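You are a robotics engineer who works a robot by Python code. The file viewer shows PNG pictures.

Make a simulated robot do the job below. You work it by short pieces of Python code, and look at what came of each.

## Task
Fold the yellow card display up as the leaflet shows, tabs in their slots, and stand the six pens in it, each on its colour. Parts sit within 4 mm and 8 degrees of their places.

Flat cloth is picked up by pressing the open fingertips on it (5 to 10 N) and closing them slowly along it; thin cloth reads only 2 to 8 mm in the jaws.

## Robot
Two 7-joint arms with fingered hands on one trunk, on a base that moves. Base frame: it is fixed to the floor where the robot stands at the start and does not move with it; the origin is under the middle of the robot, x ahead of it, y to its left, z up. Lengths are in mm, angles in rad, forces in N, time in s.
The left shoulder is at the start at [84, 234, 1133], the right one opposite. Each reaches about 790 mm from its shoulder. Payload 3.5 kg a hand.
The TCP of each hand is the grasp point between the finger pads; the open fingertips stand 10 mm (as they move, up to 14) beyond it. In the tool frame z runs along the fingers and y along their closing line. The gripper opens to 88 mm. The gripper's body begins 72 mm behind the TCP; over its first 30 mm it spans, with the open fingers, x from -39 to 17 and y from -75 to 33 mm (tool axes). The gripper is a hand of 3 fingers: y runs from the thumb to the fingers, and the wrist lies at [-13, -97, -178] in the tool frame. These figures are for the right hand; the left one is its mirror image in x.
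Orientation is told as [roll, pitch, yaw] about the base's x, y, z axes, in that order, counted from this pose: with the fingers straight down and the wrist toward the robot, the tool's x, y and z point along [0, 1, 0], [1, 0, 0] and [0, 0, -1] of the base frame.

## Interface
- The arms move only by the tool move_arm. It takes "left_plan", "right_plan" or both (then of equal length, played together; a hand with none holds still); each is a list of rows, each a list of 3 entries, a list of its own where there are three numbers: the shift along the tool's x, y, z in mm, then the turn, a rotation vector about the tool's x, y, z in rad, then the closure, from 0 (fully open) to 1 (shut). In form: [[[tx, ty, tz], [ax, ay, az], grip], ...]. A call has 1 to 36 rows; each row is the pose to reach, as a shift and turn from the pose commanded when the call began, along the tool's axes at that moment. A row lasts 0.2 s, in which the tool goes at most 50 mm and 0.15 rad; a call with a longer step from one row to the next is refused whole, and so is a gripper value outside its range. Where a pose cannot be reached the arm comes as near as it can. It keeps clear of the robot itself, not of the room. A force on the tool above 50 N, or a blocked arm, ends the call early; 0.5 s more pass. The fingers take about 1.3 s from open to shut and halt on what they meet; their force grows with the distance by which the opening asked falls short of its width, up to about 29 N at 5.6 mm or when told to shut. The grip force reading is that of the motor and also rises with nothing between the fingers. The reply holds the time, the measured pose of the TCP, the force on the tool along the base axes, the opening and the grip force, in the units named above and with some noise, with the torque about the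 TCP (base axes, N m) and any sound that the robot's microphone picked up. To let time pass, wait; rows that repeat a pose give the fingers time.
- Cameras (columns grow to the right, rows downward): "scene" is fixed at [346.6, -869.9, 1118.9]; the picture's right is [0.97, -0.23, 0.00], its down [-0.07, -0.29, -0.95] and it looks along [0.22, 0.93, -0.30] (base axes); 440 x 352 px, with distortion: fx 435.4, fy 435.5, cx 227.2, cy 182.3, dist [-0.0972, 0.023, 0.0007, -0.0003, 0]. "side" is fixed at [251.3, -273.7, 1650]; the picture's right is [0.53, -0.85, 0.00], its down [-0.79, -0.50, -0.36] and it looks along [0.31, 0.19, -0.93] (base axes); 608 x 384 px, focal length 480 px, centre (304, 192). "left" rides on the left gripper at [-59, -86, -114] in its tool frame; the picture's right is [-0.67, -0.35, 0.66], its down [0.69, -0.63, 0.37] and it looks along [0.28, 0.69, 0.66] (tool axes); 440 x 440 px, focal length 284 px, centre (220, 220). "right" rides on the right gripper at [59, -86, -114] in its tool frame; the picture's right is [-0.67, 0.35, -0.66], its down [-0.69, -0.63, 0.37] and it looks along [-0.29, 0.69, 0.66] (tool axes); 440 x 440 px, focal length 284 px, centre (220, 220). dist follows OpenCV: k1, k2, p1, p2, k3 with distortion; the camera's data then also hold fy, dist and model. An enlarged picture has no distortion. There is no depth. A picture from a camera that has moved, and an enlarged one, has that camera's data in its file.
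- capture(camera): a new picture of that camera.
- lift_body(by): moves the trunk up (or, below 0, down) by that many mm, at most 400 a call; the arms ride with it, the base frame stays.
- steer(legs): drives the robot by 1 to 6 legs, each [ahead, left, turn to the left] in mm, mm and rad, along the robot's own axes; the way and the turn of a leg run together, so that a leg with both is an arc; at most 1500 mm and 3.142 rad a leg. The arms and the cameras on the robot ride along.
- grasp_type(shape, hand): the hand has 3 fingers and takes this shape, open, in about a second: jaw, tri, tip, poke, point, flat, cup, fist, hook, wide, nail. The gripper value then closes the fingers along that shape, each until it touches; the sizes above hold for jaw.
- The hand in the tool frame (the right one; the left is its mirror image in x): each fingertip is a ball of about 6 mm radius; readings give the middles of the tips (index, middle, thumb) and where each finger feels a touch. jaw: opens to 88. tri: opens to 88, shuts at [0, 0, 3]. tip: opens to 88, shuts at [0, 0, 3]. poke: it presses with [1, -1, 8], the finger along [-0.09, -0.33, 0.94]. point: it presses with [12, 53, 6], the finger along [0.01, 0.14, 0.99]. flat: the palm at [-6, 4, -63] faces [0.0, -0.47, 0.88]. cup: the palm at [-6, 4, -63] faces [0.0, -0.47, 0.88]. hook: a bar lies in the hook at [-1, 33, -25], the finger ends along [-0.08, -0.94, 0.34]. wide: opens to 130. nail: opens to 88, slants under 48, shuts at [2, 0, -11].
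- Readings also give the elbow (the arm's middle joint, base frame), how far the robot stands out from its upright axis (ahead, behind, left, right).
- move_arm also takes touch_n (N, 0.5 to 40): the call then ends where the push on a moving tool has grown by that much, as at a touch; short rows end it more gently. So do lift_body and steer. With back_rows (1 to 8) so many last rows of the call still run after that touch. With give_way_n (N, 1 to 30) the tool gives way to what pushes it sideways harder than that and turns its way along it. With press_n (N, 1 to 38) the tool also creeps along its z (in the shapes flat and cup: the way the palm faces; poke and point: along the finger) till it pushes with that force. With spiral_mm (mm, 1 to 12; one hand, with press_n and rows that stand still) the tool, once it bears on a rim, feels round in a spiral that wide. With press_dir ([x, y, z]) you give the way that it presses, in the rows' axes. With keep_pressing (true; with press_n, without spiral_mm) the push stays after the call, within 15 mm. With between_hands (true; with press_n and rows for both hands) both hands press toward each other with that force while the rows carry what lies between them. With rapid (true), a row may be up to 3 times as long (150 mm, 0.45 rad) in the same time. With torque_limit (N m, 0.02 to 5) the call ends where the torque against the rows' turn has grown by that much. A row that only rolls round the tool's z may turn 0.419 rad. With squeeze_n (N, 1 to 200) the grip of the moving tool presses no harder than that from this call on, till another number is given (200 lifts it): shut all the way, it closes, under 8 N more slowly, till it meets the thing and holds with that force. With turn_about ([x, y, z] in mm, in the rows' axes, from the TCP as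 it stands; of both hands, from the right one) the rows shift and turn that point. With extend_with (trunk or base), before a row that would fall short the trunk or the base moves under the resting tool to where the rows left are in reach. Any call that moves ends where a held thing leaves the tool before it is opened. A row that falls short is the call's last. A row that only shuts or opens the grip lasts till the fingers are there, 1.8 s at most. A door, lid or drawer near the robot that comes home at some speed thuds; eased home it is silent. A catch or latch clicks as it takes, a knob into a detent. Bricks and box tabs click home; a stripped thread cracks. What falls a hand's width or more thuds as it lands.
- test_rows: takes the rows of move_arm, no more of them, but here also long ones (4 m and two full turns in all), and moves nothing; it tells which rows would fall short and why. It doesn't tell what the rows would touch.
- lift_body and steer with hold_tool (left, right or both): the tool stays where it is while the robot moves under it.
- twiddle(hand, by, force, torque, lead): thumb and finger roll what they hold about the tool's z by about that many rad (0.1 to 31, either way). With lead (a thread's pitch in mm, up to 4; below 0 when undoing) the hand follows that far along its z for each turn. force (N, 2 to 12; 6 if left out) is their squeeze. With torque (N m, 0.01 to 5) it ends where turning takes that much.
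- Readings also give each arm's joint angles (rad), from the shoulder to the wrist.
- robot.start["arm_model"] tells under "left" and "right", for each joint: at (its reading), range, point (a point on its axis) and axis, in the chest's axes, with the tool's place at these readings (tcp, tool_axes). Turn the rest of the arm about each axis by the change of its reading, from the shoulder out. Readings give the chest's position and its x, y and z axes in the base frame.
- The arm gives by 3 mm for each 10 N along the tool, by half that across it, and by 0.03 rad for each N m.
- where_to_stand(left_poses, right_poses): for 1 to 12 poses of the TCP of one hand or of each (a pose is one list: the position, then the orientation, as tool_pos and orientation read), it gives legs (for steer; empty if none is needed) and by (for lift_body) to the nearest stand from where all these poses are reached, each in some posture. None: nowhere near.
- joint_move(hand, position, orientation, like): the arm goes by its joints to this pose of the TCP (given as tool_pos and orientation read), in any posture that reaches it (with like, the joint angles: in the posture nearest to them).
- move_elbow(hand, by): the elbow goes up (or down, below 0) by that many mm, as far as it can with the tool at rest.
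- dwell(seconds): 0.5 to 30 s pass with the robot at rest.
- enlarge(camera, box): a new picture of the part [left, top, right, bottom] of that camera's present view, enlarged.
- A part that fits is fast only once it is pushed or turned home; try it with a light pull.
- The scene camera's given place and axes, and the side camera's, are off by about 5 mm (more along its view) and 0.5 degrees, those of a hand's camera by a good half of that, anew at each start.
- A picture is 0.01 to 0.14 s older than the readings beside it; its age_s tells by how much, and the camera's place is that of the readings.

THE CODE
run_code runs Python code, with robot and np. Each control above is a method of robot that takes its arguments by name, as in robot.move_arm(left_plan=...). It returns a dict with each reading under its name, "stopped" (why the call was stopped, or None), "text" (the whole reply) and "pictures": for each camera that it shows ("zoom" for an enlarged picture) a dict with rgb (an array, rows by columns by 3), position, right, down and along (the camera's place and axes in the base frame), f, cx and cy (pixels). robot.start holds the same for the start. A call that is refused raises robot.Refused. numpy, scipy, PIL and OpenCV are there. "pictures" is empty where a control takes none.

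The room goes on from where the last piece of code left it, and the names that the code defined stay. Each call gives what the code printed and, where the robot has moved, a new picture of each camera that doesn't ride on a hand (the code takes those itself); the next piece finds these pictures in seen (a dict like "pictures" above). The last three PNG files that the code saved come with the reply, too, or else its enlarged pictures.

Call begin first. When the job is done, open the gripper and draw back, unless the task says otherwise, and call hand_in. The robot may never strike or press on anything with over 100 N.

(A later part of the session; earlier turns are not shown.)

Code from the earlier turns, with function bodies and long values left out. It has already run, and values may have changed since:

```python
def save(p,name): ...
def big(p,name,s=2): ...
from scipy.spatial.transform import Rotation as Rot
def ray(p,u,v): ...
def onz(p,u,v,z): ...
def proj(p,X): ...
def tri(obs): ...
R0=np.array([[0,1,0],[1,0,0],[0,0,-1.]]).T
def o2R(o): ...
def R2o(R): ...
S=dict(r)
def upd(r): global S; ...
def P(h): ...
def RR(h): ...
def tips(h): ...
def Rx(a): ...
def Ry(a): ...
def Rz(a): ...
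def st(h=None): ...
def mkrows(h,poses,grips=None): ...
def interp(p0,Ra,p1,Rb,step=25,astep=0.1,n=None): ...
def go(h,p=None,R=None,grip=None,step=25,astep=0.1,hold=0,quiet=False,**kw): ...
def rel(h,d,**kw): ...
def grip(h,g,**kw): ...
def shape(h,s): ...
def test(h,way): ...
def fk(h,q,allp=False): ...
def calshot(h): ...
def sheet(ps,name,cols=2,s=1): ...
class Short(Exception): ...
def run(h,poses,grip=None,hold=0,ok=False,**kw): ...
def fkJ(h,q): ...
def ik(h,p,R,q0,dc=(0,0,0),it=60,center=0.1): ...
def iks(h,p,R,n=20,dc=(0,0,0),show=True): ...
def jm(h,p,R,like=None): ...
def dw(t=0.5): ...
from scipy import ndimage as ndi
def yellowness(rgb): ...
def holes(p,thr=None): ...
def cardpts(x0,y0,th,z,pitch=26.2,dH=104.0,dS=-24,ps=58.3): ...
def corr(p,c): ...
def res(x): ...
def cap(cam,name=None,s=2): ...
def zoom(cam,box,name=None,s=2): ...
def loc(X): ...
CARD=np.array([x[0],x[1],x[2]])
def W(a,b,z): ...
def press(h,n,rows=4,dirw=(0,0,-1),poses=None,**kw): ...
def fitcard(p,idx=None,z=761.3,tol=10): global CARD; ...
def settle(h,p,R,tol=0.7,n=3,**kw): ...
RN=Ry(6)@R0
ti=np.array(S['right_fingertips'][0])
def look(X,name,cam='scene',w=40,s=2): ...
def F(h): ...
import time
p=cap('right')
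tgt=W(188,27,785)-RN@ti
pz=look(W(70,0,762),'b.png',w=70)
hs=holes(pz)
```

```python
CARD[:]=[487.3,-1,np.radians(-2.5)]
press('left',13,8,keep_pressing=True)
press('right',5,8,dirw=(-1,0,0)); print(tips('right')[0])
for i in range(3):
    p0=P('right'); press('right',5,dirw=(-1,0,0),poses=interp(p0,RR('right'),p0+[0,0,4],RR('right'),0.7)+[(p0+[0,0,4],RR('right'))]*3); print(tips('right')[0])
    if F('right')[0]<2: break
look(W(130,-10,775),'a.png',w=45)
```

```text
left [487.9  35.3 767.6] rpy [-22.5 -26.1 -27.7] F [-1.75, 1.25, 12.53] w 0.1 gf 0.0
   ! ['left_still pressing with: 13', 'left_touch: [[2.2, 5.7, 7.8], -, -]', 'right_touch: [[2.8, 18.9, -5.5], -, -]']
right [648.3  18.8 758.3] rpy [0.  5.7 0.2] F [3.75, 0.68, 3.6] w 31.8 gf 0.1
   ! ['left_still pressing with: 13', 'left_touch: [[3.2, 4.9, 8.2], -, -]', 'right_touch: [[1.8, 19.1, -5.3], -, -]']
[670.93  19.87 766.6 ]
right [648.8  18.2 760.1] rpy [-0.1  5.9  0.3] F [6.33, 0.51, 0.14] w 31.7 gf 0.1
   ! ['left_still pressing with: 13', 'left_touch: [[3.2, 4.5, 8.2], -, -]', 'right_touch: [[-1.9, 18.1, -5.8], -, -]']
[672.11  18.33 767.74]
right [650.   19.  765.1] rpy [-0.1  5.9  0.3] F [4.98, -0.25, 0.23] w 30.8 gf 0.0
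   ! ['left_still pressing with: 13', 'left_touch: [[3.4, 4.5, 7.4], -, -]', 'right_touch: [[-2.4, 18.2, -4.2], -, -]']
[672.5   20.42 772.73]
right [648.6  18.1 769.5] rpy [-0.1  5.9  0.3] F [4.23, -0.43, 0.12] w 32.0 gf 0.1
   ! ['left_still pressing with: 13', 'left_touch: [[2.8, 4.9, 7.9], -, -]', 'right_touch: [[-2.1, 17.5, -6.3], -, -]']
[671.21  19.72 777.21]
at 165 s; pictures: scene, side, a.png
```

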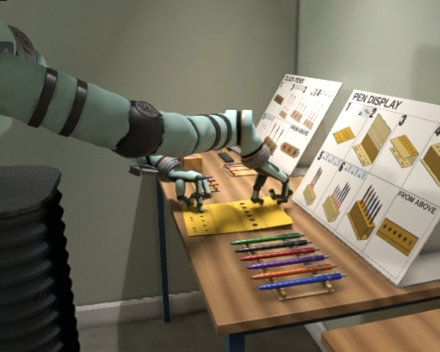

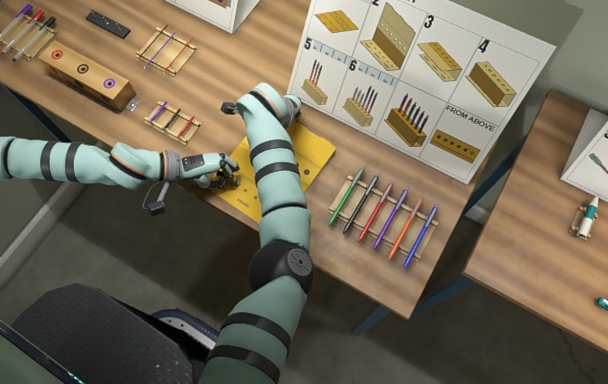

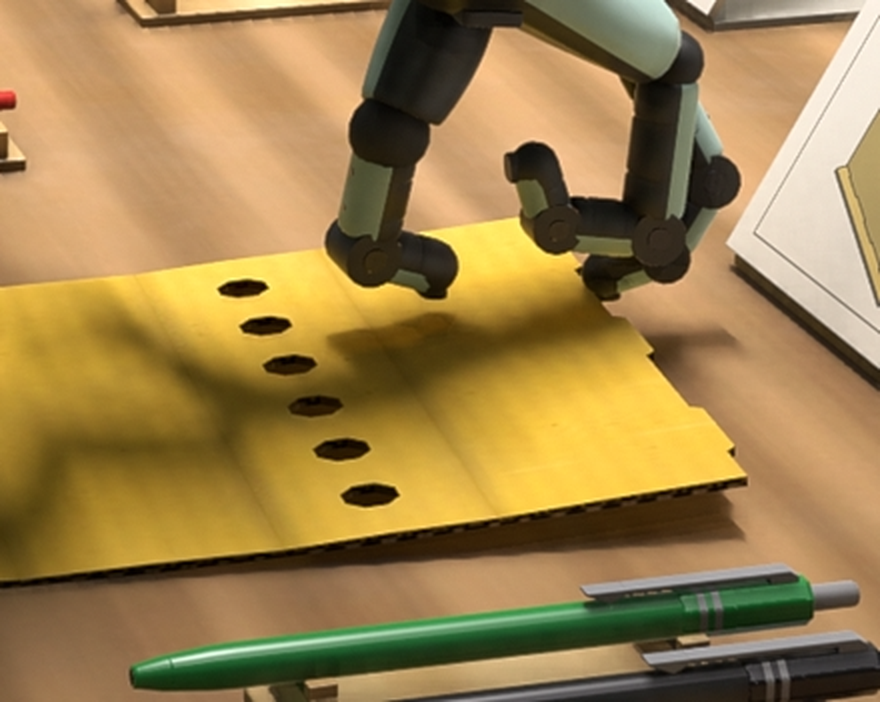

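```python
def about(h,tp,d,dR,n,hold=0):
    p0,Ra=P(h),RR(h); c=p0+Ra@tp; rv=Rot.from_matrix(dR).as_rotvec(); out=[]
    for i in range(1,n+1):
        R=Rot.from_rotvec(rv*i/n).as_matrix()@Ra; out.append((c+np.array(d)*i/n-R@tp,R))
    return out+[out[-1]]*hold
tc=np.array([0,18,-5.5])
for i in range(4):
    press('right',4,dirw=(-1,0,-0.15),poses=about('right',tc,[-0.7,0,4],Ry(6),7,3)); print(tips('right')[0])
    if F('right')[0]<1.5: break
look(W(130,-10,785),'a.png',w=50); look(tips('right')[0],'b.png','right',60)
```

```text
right [647.9  18.3 773.6] rpy [ 0.2 11.9 -0.2] F [5.02, -1.27, 0.05] w 31.7 gf 0.1
   ! ['left_still pressing with: 13', 'left_touch: [[3.3, 5.8, 7.9], -, -]', 'right_touch: [[-1.2, 18.1, -5.9], -, -]']
[670.38  19.08 779.92]
right [647.3  17.7 778.5] rpy [-0.1 16.2 -0.1] F [4.9, -0.3, 0.2] w 31.4 gf 0.1
   ! ['left_still pressing with: 13', 'left_touch: [[2.9, 4.7, 7.9], -, -]', 'right_touch: [[0.0, 19.2, -3.9], -, -]', 'right hand out of reach, approached as far as the arm can: row 5 (row 5: the arm is stretched; short by 0.0 mm and 0.0 rad)']
[670.78  18.46 782.63]
right [646.   17.4 779.7] rpy [ 0.2 16.6 -0.1] F [5.9, 0.2, 0.8] w 32.2 gf 0.1
   ! ['left_still pressing with: 13', 'left_touch: [[2.9, 5.1, 7.2], -, -]', 'right_touch: [[1.8, 19.5, -4.8], -, -]', 'right hand out of reach, approached as far as the arm can: row 1 (row 1: the arm is stretched; short by 0.0 mm and 0.0 rad)']
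[670.21  18.94 783.54]
right [646.3  16.5 778.9] rpy [ 0.2 16.6 -0.1] F [6.8, 1.0, 0.6] w 32.5 gf 0.0
   ! ['left_still pressing with: 13', 'left_touch: [[3.2, 5.3, 8.0], -, -]', 'right_touch: [[3.4, 19.8, -5.6], -, -]', 'right hand out of reach, approached as far as the arm can: row 1 (row 1: the arm is stretched; short by 0.0 mm and 0.0 rad)']
[670.51  18.04 782.74]
at 170 s; pictures: scene, side, a.png, b.png
```

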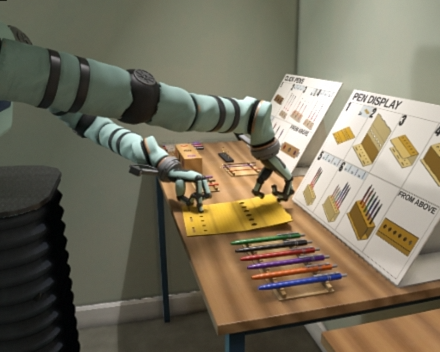

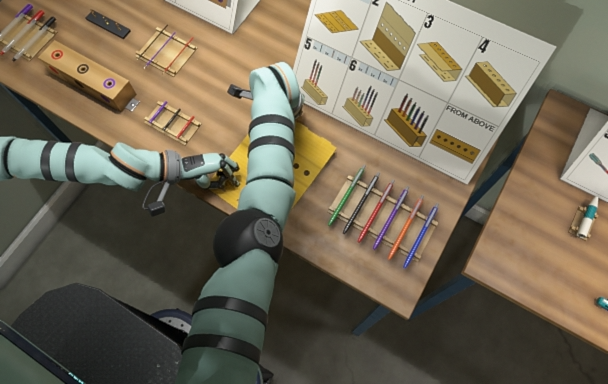

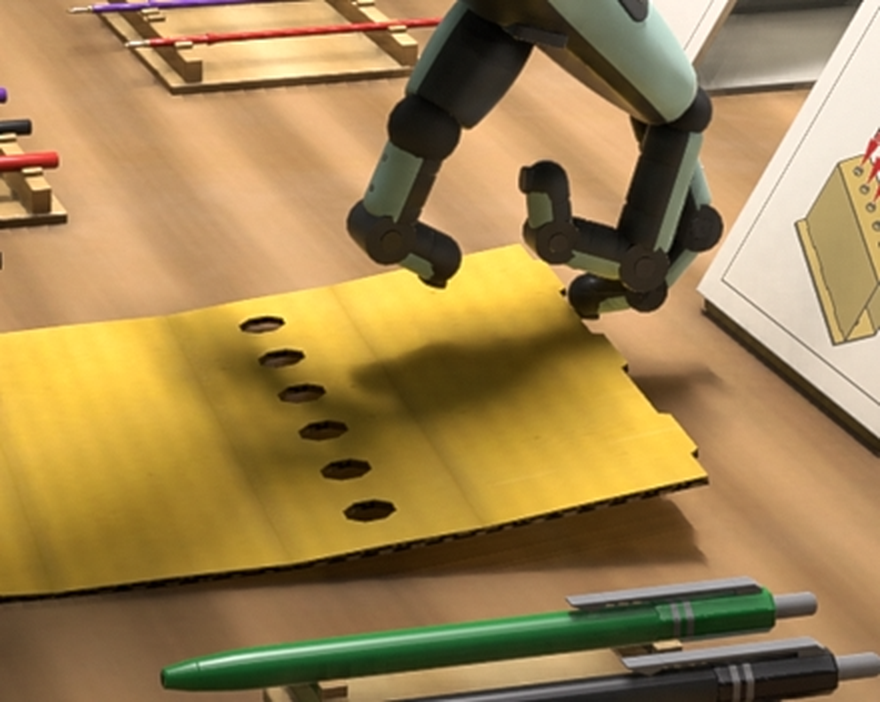

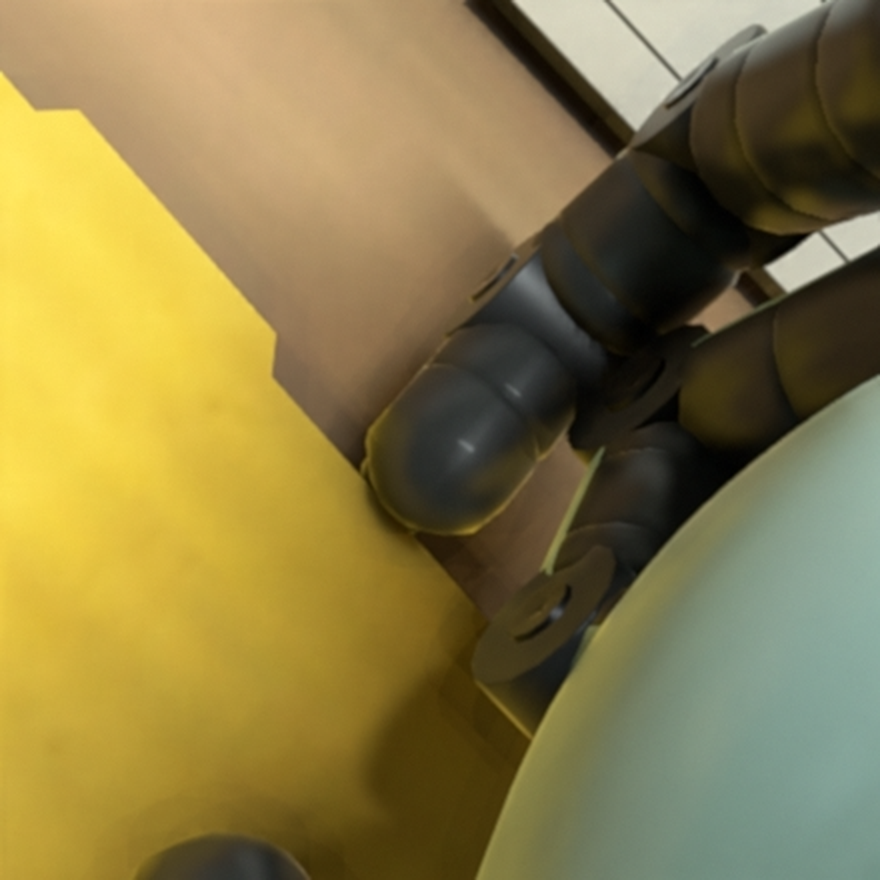

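```python
c1=W(23.5,27,761)
def arcstep(dt,dp,fn,n=7):
    t=P('right')+RR('right')@tc; rad=t-c1; rad[1]=0; L=np.linalg.norm(rad); e=rad/L; nn=np.array([-e[2],0,e[0]])
    d=RR('right').T@(-e)
    r=upd(robot.move_arm(right_plan=mkrows('right',about('right',tc,nn*dt,Ry(dp),n,3)),press_n=fn,press_dir=[float(v) for v in d]))
    f=F('right'); print('ang %.1f L %.1f fr %.2f ft %.2f pitch %.1f'%(np.degrees(np.arctan2(e[2],e[0])),L,f@e,f@nn,np.degrees(S['right_orientation'][1])),P('right'),'reach!' if 'out of reach' in r['text'] else '',r['stopped'] or '')
    return f@e
for i in range(6):
    if arcstep(5,-1 if i<2 else 0,3.5)<1.2: break
look(W(110,-10,795),'a.png',w=60); look(tips('right')[0],'b.png','right',60)
```

```text
ang 6.7 L 154.2 fr 3.96 ft -0.31 pitch 15.9 [647.6  16.7 785.7]  
ang 9.2 L 156.5 fr 3.19 ft -0.10 pitch 15.2 [644.4  16.4 788.6]  
ang 10.6 L 153.9 fr 3.41 ft -0.56 pitch 15.2 [644.4  16.6 794.3]  
ang 12.6 L 155.0 fr 2.83 ft -0.24 pitch 15.2 [643.   17.  798.9]  
ang 14.4 L 154.7 fr 3.54 ft -0.10 pitch 15.2 [641.2  16.6 804.2]  
ang 16.5 L 154.4 fr -0.21 ft -0.07 pitch 15.2 [635.9  16.2 807.4]
at 184 s; pictures: scene, side, a.png, b.png
```

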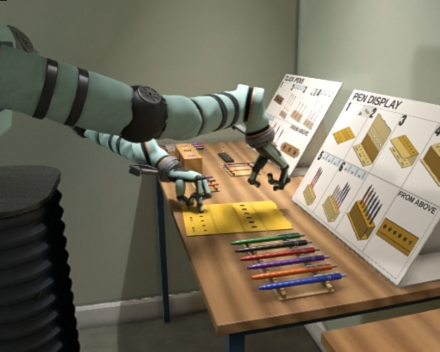

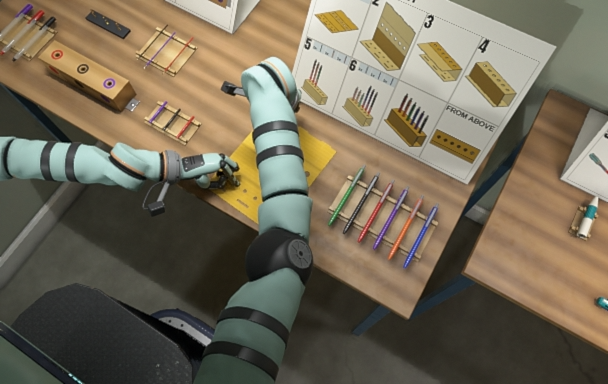

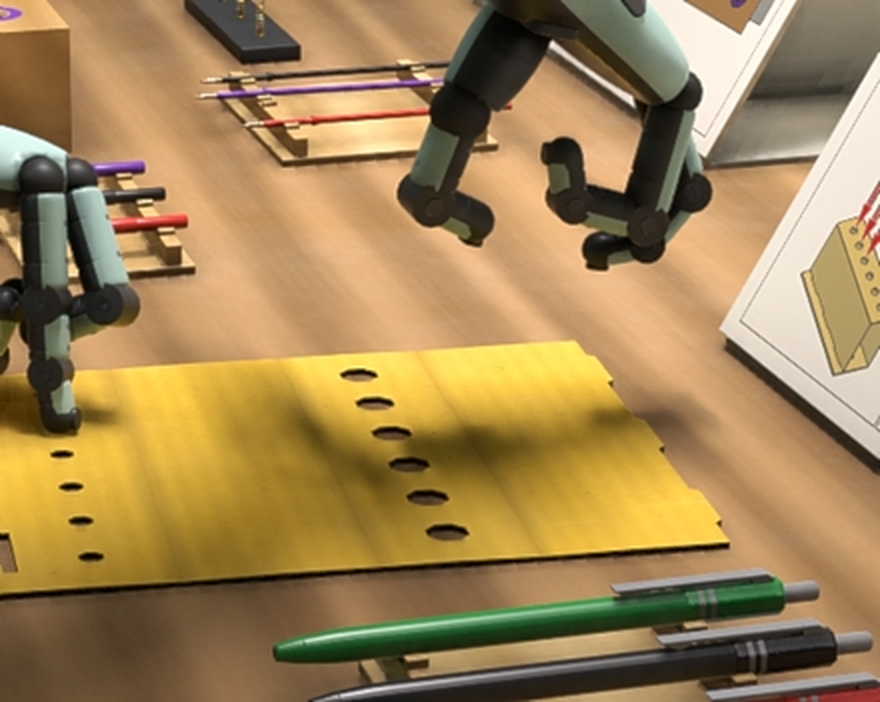

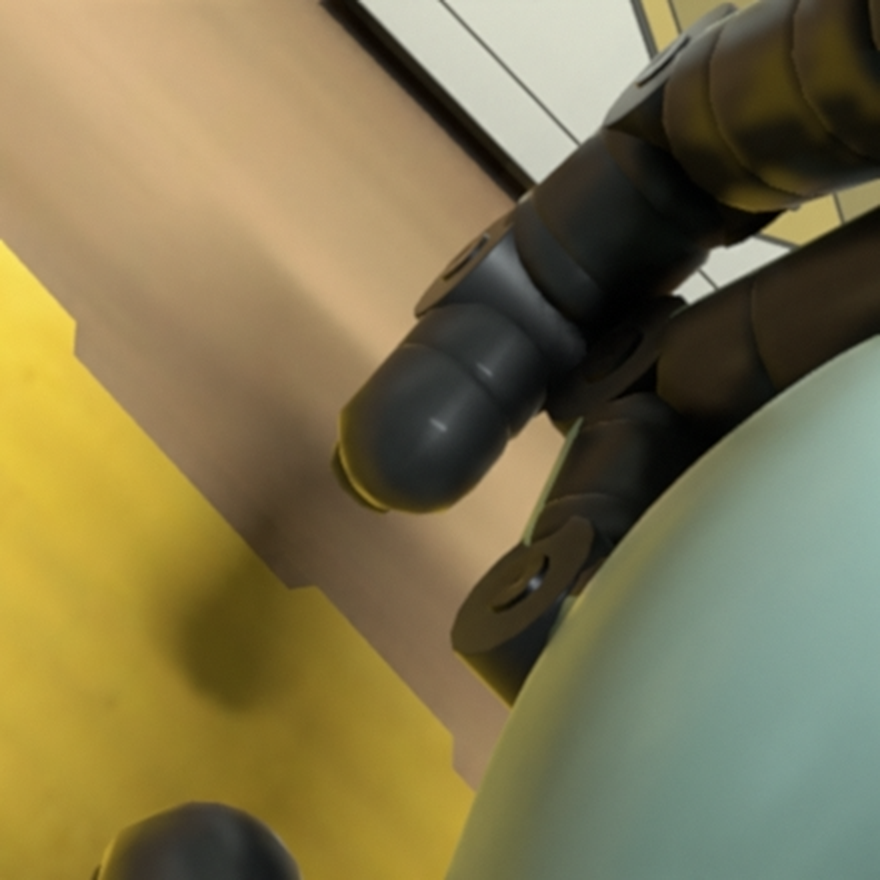

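```python
go('right',[620,-120,900],Rz(15)@R0)
press('left',6,6)
p0=P('left'); press('left',6,poses=interp(p0,RR('left'),p0+[-46,0,0],RR('left'),2.5)+[(p0+[-46,0,0],RR('left'))]*2)
rel('left',[0,0,25],step=8)
go('right',[500,-110,930],Rz(30)@Ry(18)@R0,hold=2)
p=cap('right','a.png')
print(np.array([onz(p,u,v,761.3) for u,v,a in holes(p)]))
```

```text
right [ 619.4 -120.   899.6] rpy [-0.2  0.  14.9] F [0.5, 0.3, -0.1] w 31.2 gf 0.1
   ! ['left_still pressing with: 13', 'left_touch: [[2.9, 4.8, 8.2], -, -]']
left [487.1  35.  767.9] rpy [-22.2 -25.4 -27.8] F [-1.58, 1.64, 7.11] w 0.1 gf 0.2
   ! ['left_touch: [[2.5, 4.4, 8.0], -, -]']
left [443.3  34.  766.9] rpy [-22.1 -25.6 -27.8] F [1.6, 0.04, 5.99] w 0.1 gf 0.2
   ! ['left_touch: [[2.5, 4.3, 8.3], -, -]']
left [441.4  34.7 790.9] rpy [-22.3 -25.3 -27.8] F [0.1, 0.1, -0.3] w 0.1 gf 0.2
right [ 499.2 -108.3  930.7] rpy [-0.1 17.6 30.1] F [-0.51, 0.2, -0.09] w 31.2 gf 0.1
[[543.85  62.71 761.3 ]
 [544.18  36.81 761.3 ]
 [544.16  10.97 761.3 ]
 [442.17  10.76 761.3 ]
 [544.05 -15.15 761.3 ]
 [544.11 -40.88 761.3 ]
 [442.4  -15.37 761.3 ]
 [544.31 -66.74 761.3 ]
 [442.42 -41.32 761.3 ]
 [442.34 -67.12 761.3 ]]
at 197 s; pictures: scene, side, a.png
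```

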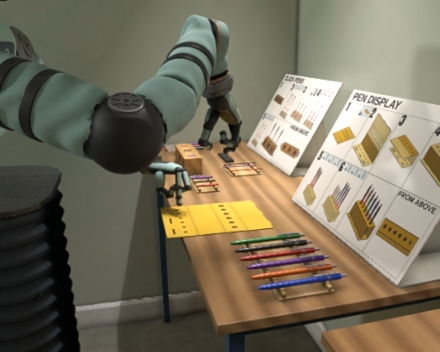

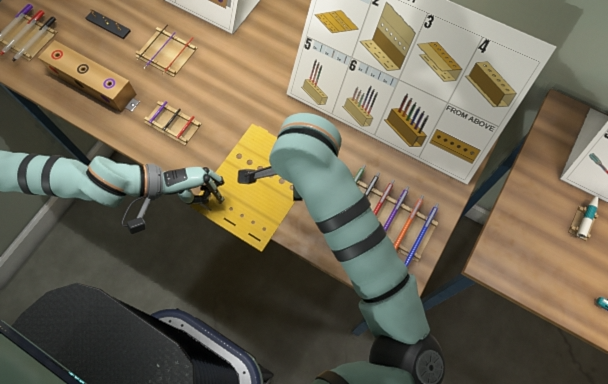

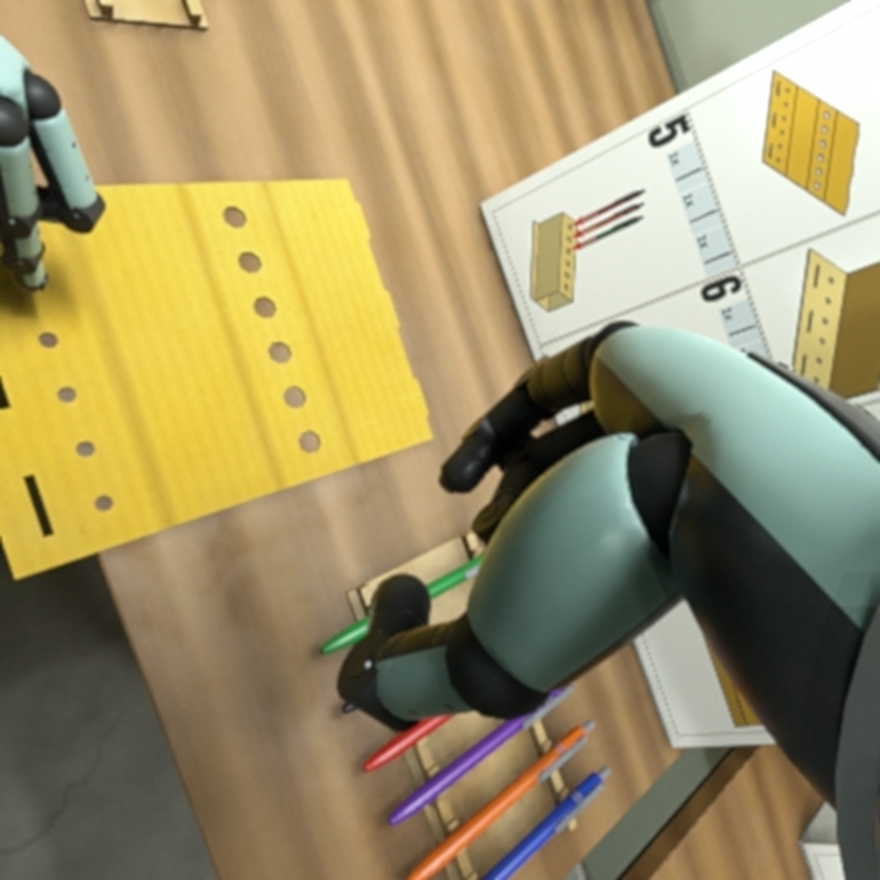

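```python
CARD[:]=[442.3,-2.1,0.002]; fitcard(p)
dw(); d=W(-30.5,27,775)-tips('left')[0]; print(d)
rel('left',[d[0],d[1],0],step=10,hold=1); 
for i in range(2):
    dw(); d=W(-30.5,27,772)-tips('left')[0]; rel('left',d,step=4,hold=1); print(tips('left')[0])
rel('left',[0,0,-9],step=1,hold=2); print(tips('left')[0])
look(W(70,0,785),'a.png',w=75)
```

```text
card [442.36  -2.25] 0.11 10 rms 0.14
[-28.76  -6.63 -13.78]
left [414.1  27.1 789.8] rpy [-22.3 -25.3 -27.8] F [-0.2, -0.3, -0.2] w 0.1 gf 0.0
left [411.4  27.4 774. ] rpy [-22.3 -25.3 -27.9] F [0.5, 0.4, -0.5] w 0.1 gf 0.1
[410.56  24.02 771.98]
left [412.9  27.7 775. ] rpy [-22.3 -25.3 -27.9] F [-0.6, -0.1, 0.1] w 0.1 gf 0.2
[412.06  24.32 772.98]
left [412.5  25.7 764.3] rpy [-22.3 -25.3 -27.8] F [-0.41, 0.23, 1.04] w 0.1 gf 0.1
   ! ['left_touch: [[3.6, 2.0, 8.5], -, -]']
[411.62  22.86 763.37]
at 203 s; pictures: scene, side, a.png
```

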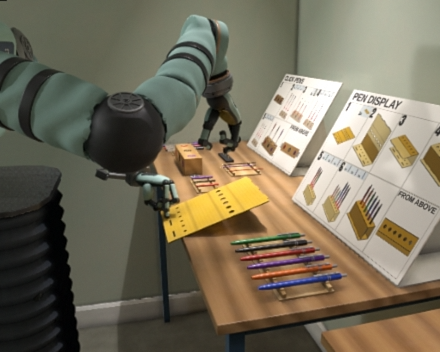

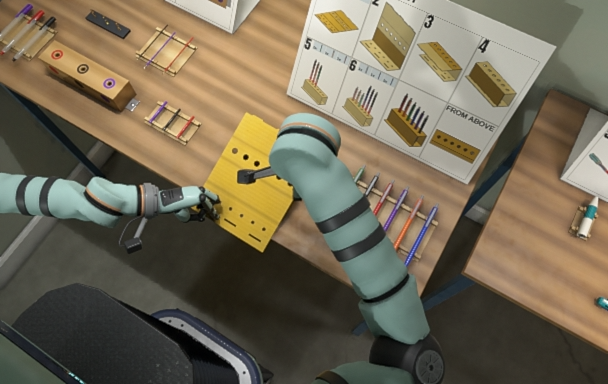

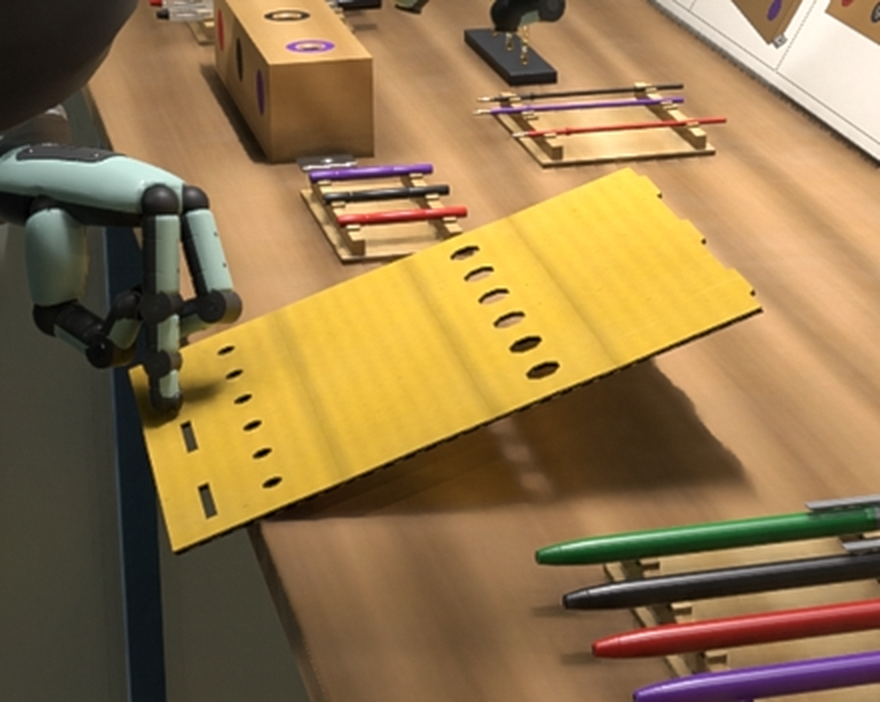

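```python
def ony(p,u,v,y):
    o,d=ray(p,u,v); return o+d*(y-o[1])/d[1]
pz=look(W(70,0,785),None,w=75)
eR=ony(pz,762/2,309/2,-87); eL=ony(pz,630/2,168/2,83); print(eR,eL,ony(pz,174/2,552/2,-87),ony(pz,129/2,369/2,83))
e=(eR+eL)/2+[0,29,0]
RN=Ry(15)@R0
ti=np.array([1.3,21.7,-9.5])
tgt=e+[18,0,-10]-RN@ti
go('right',tgt+[0,-30,70],RN)
go('right',tgt+[0,0,25],RN,step=12); settle('right',tgt+[0,0,12],RN,step=8); print(tips('right'))
look(e,'a.png',w=45); look(e,'b.png','right',80)
```

```text
[609.59 -87.   821.64] [609.1   83.   823.28] [403.6  -87.   752.13] [402.46  83.   754.2 ]
right [604.9  -6.6 878.1] rpy [ 0.  15.1 -0.1] F [-1.7, 0.6, -0.9] w 31.2 gf 0.0
   ! ['left_touch: [[3.3, 3.4, 7.7], -, -]']
right [602.5  26.1 835.5] rpy [ 0.  15.2 -0.2] F [0.3, 0.2, -0.2] w 31.2 gf 0.1
   ! ['left_touch: [[3.1, 3.3, 7.6], -, -]']
right [604.2  25.7 820.5] rpy [ 0.3 14.6  0.5] F [0.06, 0.15, 0.31] w 31.2 gf 0.1
   ! ['left_touch: [[2.7, 3.0, 7.6], -, -]']
[[627.58  26.63 826.19]
 [611.57  17.56 860.41]
 [585.77  26.19 837.81]]
at 211 s; pictures: scene, side, a.png, b.png
```

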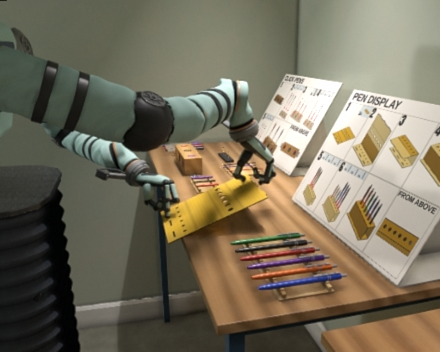

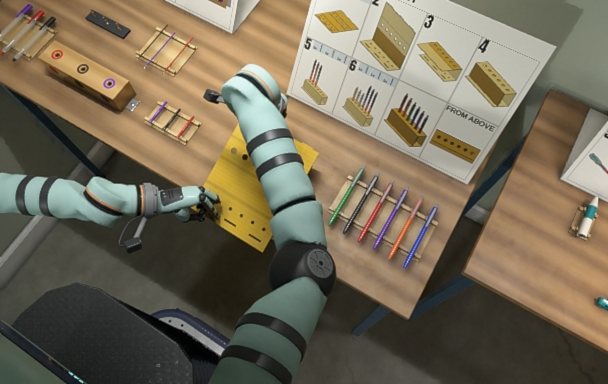

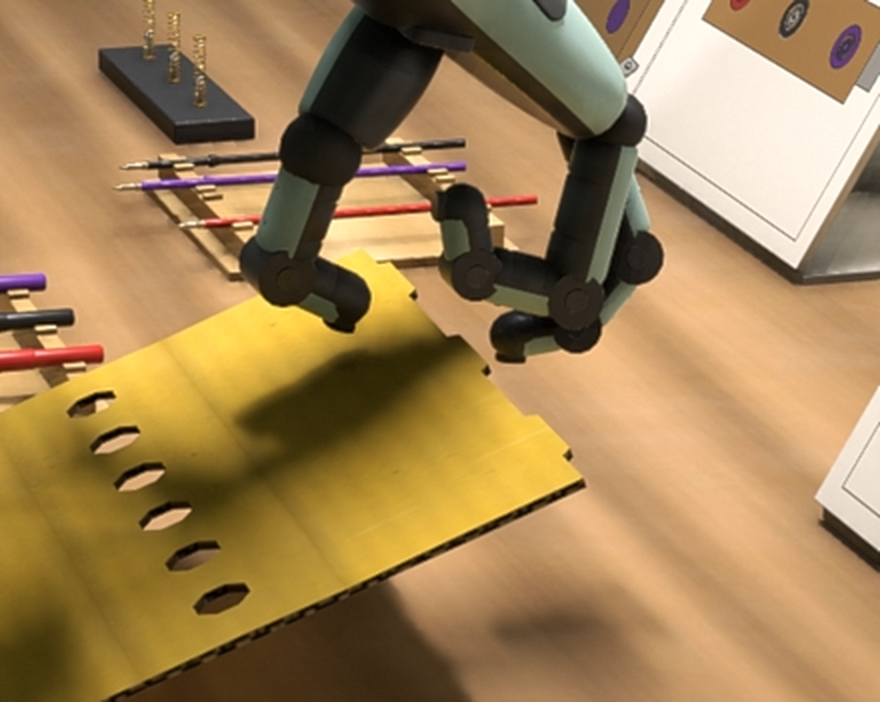

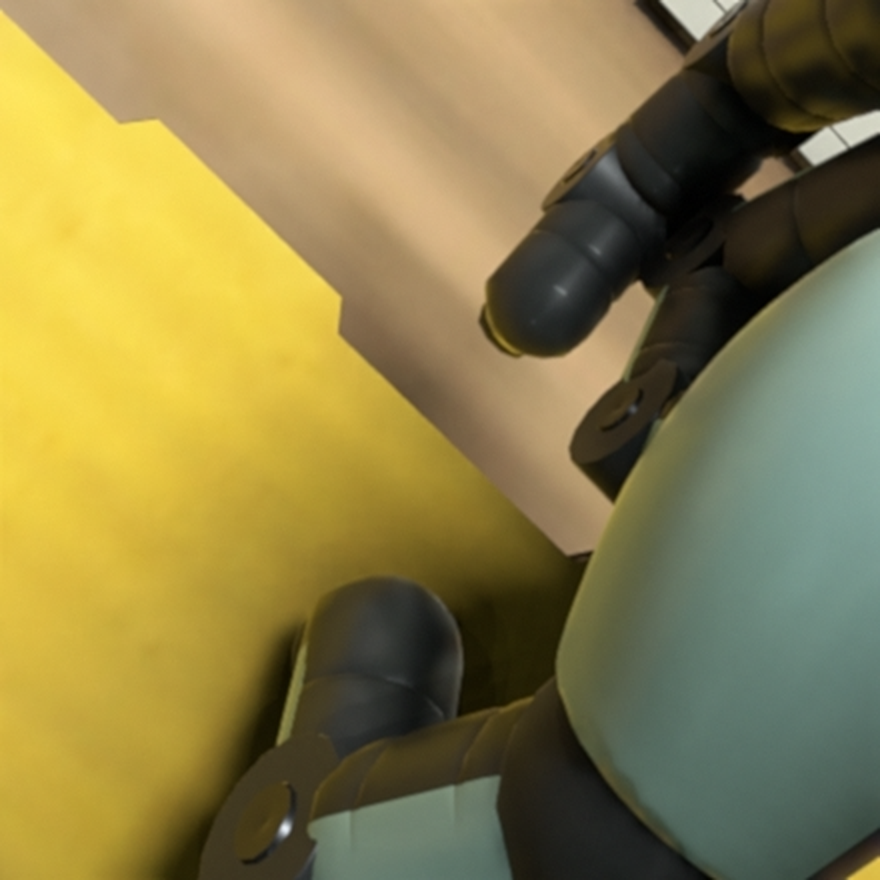

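```python
rel('right',[-6,0,-13],step=3,hold=1); print(tips('right')[0])
rel('right',np.array([606,26.5,811.5])-tips('right')[0],step=2,hold=2); print(tips('right')[0])
look(e,'a.png',w=35); look(e,'b.png','right',80)
```

```text
right [598.6  24.4 806.8] rpy [ 0.3 14.6  0.5] F [-0.1, -0.7, -0.4] w 31.2 gf 0.2
   ! ['left_touch: [[3.0, 2.8, 8.0], -, -]']
[621.98  25.33 812.49]
right [584.   26.4 806.8] rpy [ 0.2 14.6  0.5] F [0.82, -0.18, 0.06] w 31.5 gf 0.1
   ! ['left_touch: [[3.2, 1.9, 8.1], -, -]', 'right_touch: [[1.7, 18.8, -15.1], [-9.0, 21.0, -18.9], -]']
[608.3   27.36 811.63]
at 215 s; pictures: scene, side, a.png, b.png
```

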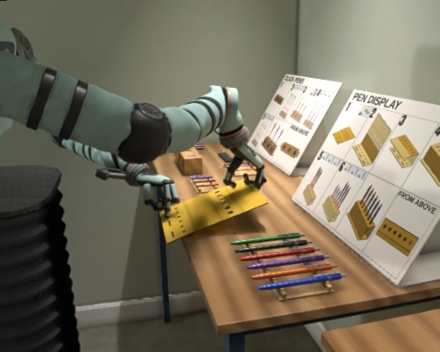

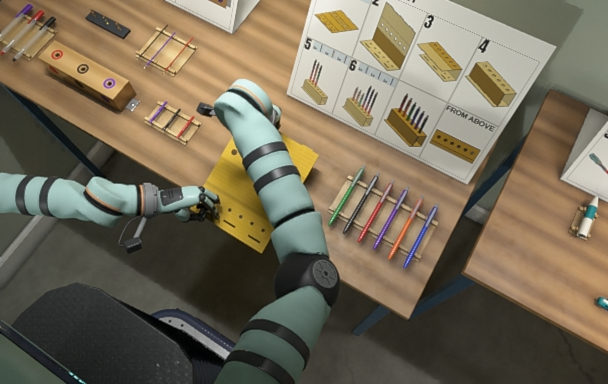

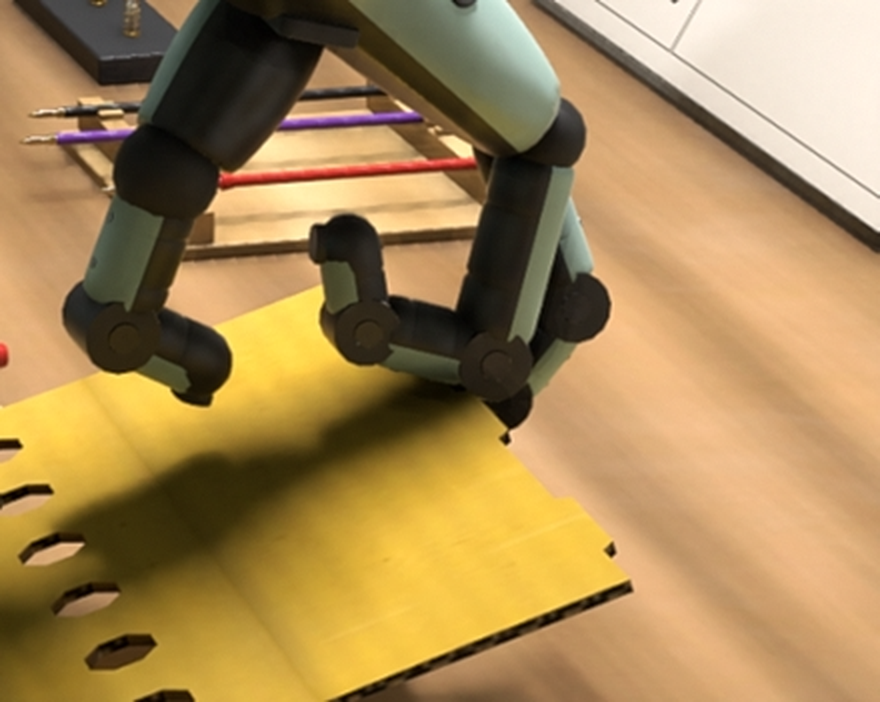

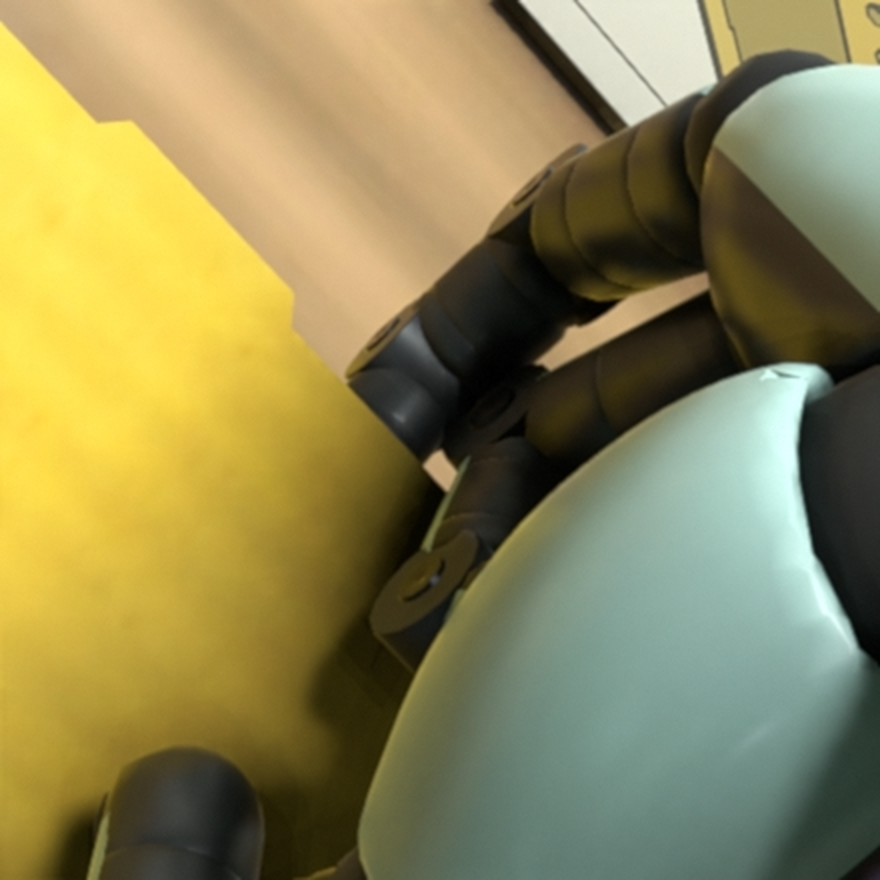

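```python
rel('right',[20,0,2],step=4)
rel('right',[0,-40,50],step=15)
shape('right','jaw'); grip('right',0.4); print(S['right_fingertips'])
pz=look(W(70,0,785),'a.png',w=75)
RJ=Ry(35)@R0
test('right',[([600,-45,850],RJ),([595,-45,815],RJ),([640,-45,825],Ry(25)@R0)])
```

```text
right [602.7  26.6 808.5] rpy [ 0.3 14.6  0.5] F [-0.4, -1.0, -0.1] w 31.3 gf 0.0
   ! ['left_touch: [[2.8, 2.8, 7.6], -, -]']
right [602.9 -13.9 859.9] rpy [ 0.3 14.6  0.5] F [-0.5, 0.4, 0.8] w 31.3 gf 0.0
   ! ['left_touch: [[2.4, -2.4, 6.9], -, -]']
right [602.8 -14.  860.4] rpy [ 0.3 14.6  0.5] F [-0.02, -0.05, -0.04] w 51.4 gf 0.1
   ! ['left_touch: [[2.7, -4.0, 5.4], -, -]']
[[5.1, 31.7, 3.6], [-8.7, 32.1, 2.6], [-0.1, -32.4, 1.4]]
every row is in reach
right fingertips at the last pose, as now bent (base frame): [[668.0, -40.0, 807.0], [668.0, -54.0, 808.0], [609.0, -44.0, 836.0]]
at 220 s; pictures: scene, side, a.png
```

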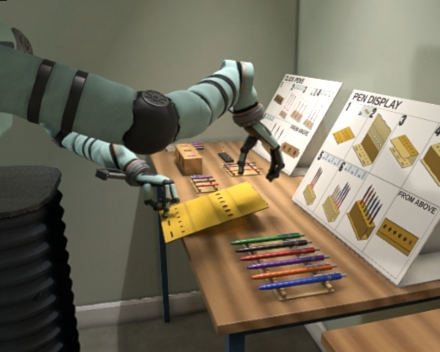

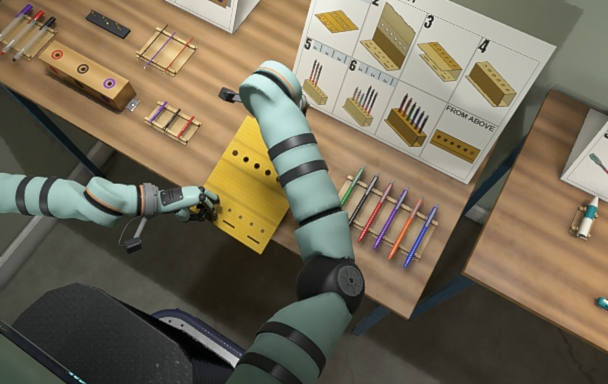

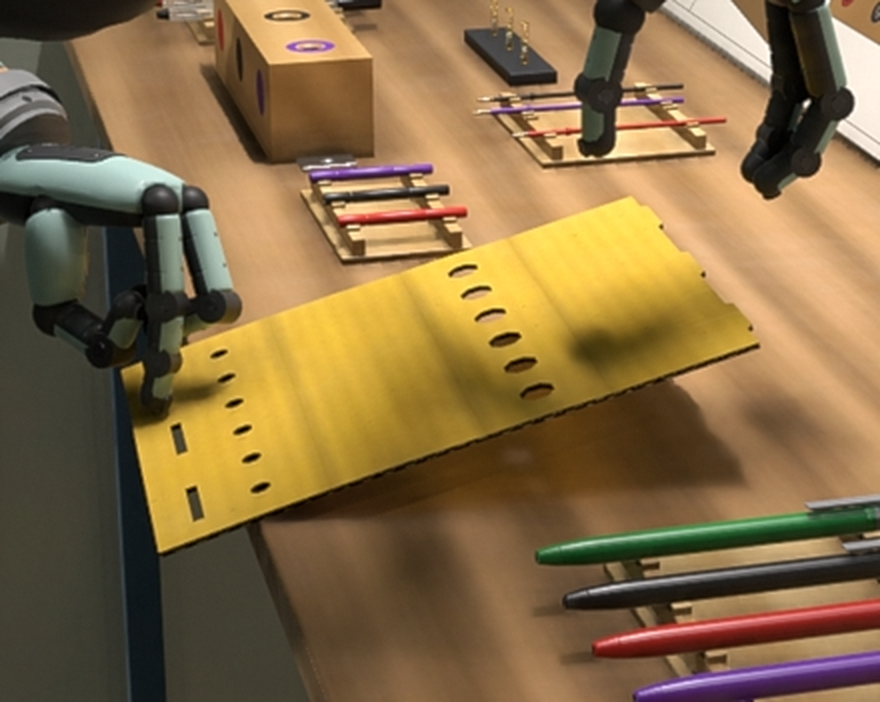

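```python
rel('left',[0,0,-1.5],step=0.5,hold=2)
pz=look(W(70,0,785),'a.png',w=75)
def ymask(p):
    y=yellowness(p['rgb']); m=y>0.55; lab,n=ndi.label(m); k=np.argmax(np.bincount(lab.ravel())[1:])+1; return lab==k
m=ymask(pz); ys,xs=np.nonzero(m); i=xs.argmax(); eR=ony(pz,xs[i]+.5,ys[i]+.5,-87); print(eR)
tf=np.array([-2,32,3.])
e=eR+[0,50,0]
tgt=e+[20,0,-2]-RJ@tf
go('right',tgt+[0,0,30],RJ,step=12); settle('right',tgt+[0,0,0],RJ,step=8); print(tips('right'))
look(e,'b.png',w=45)
```

```text
left [411.8  29.2 763.1] rpy [-22.3 -25.3 -27.8] F [-0.38, 0.08, 0.23] w 0.1 gf 0.1
   ! ['left_touch: [[2.0, -2.0, 5.8], -, -]']
[494.22 -87.   821.43]
right [489.2 -35.2 868.2] rpy [-0.2 35.2 -0.5] F [1.0, -0.6, 0.9] w 52.0 gf 0.1
   ! ['left_touch: [[2.4, 4.3, 9.2], -, -]']
right [488.9 -34.7 841.5] rpy [ 0.2 35.4  0.3] F [0.13, -0.13, -0.08] w 52.0 gf 0.0
   ! ['left_touch: [[2.8, 2.9, 8.3], -, -]']
[[512.66 -29.47 820.23]
 [513.61 -43.27 820.79]
 [460.51 -34.34 859.56]]
at 229 s; pictures: scene, side, a.png, b.png
```

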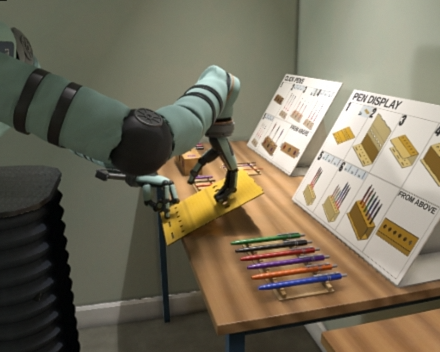

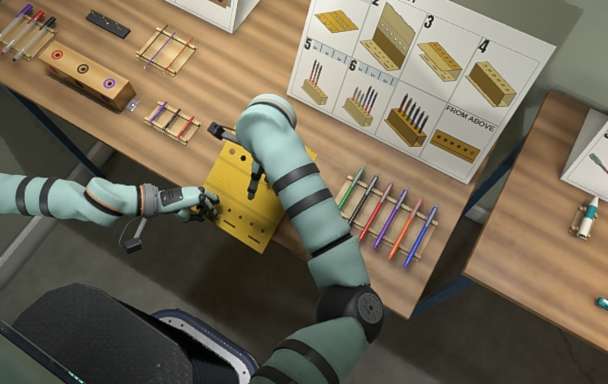

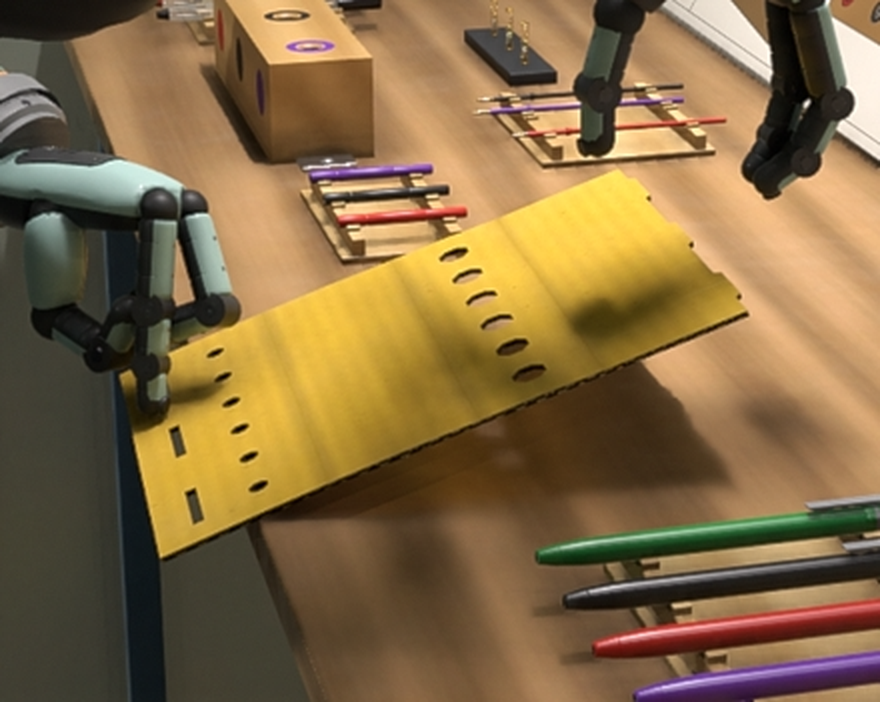

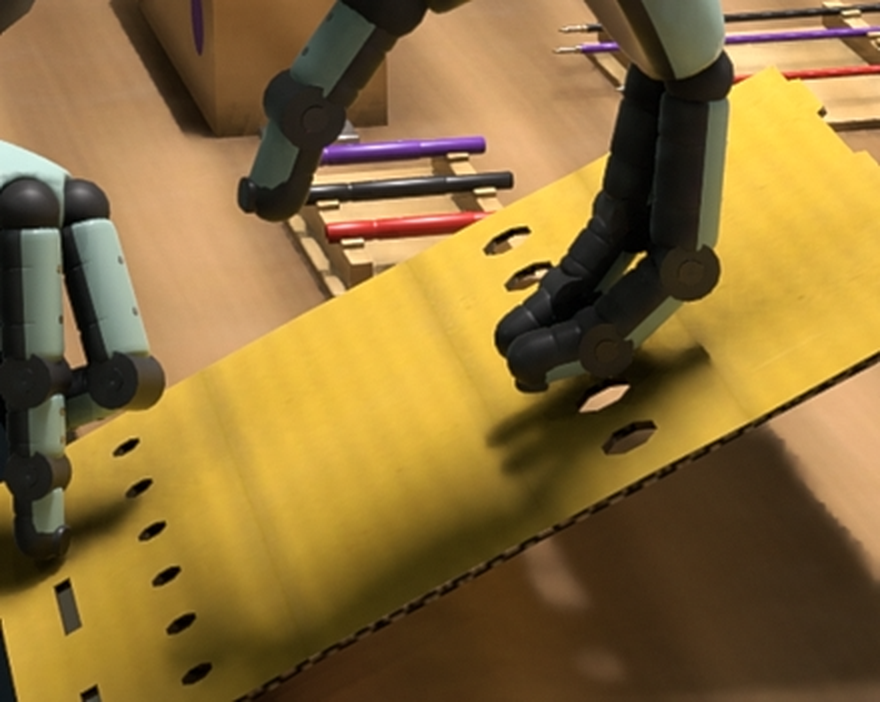

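```python
go('right',[600,-36,895],RJ,step=15,hold=1); dw()
pz=look(W(70,0,795),'a.png',w=75)
```

```text
right [601.1 -36.6 894.7] rpy [ 0.1 35.1 -0.1] F [0.1, 0.0, 0.4] w 52.0 gf 0.1
   ! ['left_touch: [[3.1, 3.8, 8.6], -, -]']
at 233 s; pictures: scene, side, a.png
```

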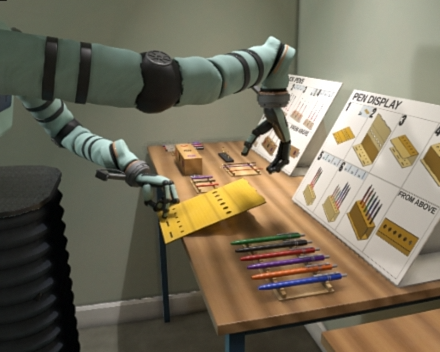

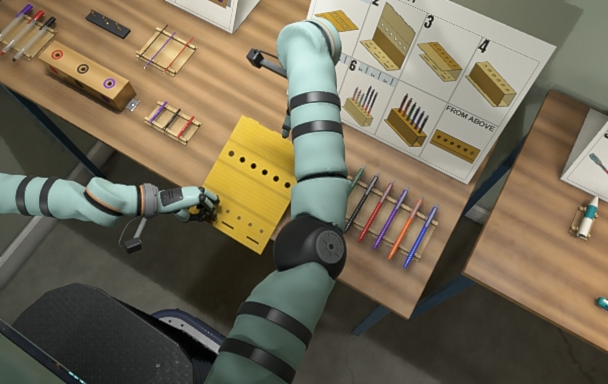

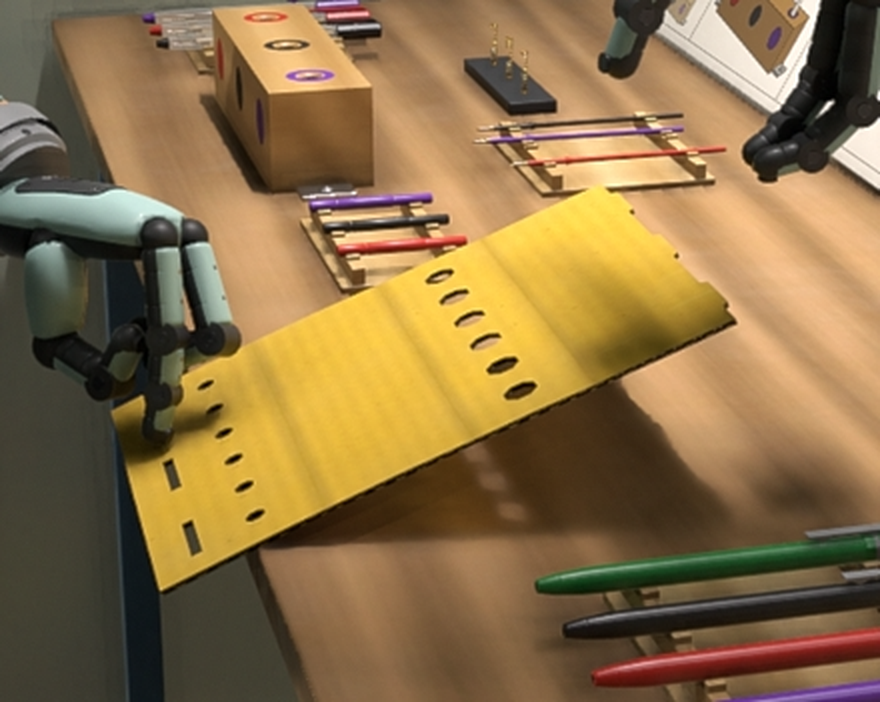

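```python
eR=ony(pz,736/2,321/2,-87); eL=ony(pz,600/2,186/2,83); print(eR,eL)
e=eR+(eL-eR)*0.3
assert 580<e[0]<615 and 810<e[2]<840
go('right',e+[20,0,-5]-RJ@tf,RJ,step=12)
go('right',e+[8,0,-13]-RJ@tf,RJ,step=6)
go('right',e+[-17,0,-17]-RJ@tf,RJ,step=4,hold=1); print(tips('right'))
look(e,'b.png',w=45); look(e,'c.png','right',80)
```

```text
[600.09 -87.   828.67] [596.48  83.   828.84]
right [594.2 -33.8 843.7] rpy [-0.2 34.7 -0.3] F [-0.7, -0.2, -1.2] w 52.0 gf 0.0
   ! ['left_touch: [[0.8, -8.5, 5.4], -, -]']
right [583.2 -31.7 839.2] rpy [ 0.2 34.8  0.1] F [2.0, -0.3, 0.9] w 53.0 gf 0.1
   ! ['left_touch: [[1.1, -5.9, 5.4], -, -]', 'right_touch: [[4.9, 29.8, 7.7], [-9.0, 30.1, 6.5], -]']
right [557.1 -37.1 831.9] rpy [ 0.2 34.8  0.1] F [2.0, -0.9, 1.1] w 54.1 gf 0.0
   ! ['left_touch: [[2.3, 0.8, 7.6], -, -]', 'right_touch: [[6.1, 29.4, 6.4], -, -]']
[[582.66 -32.04 809.13]
 [582.29 -46.04 810.82]
 [528.55 -36.65 849.7 ]]
at 237 s; pictures: scene, side, b.png, c.png
```

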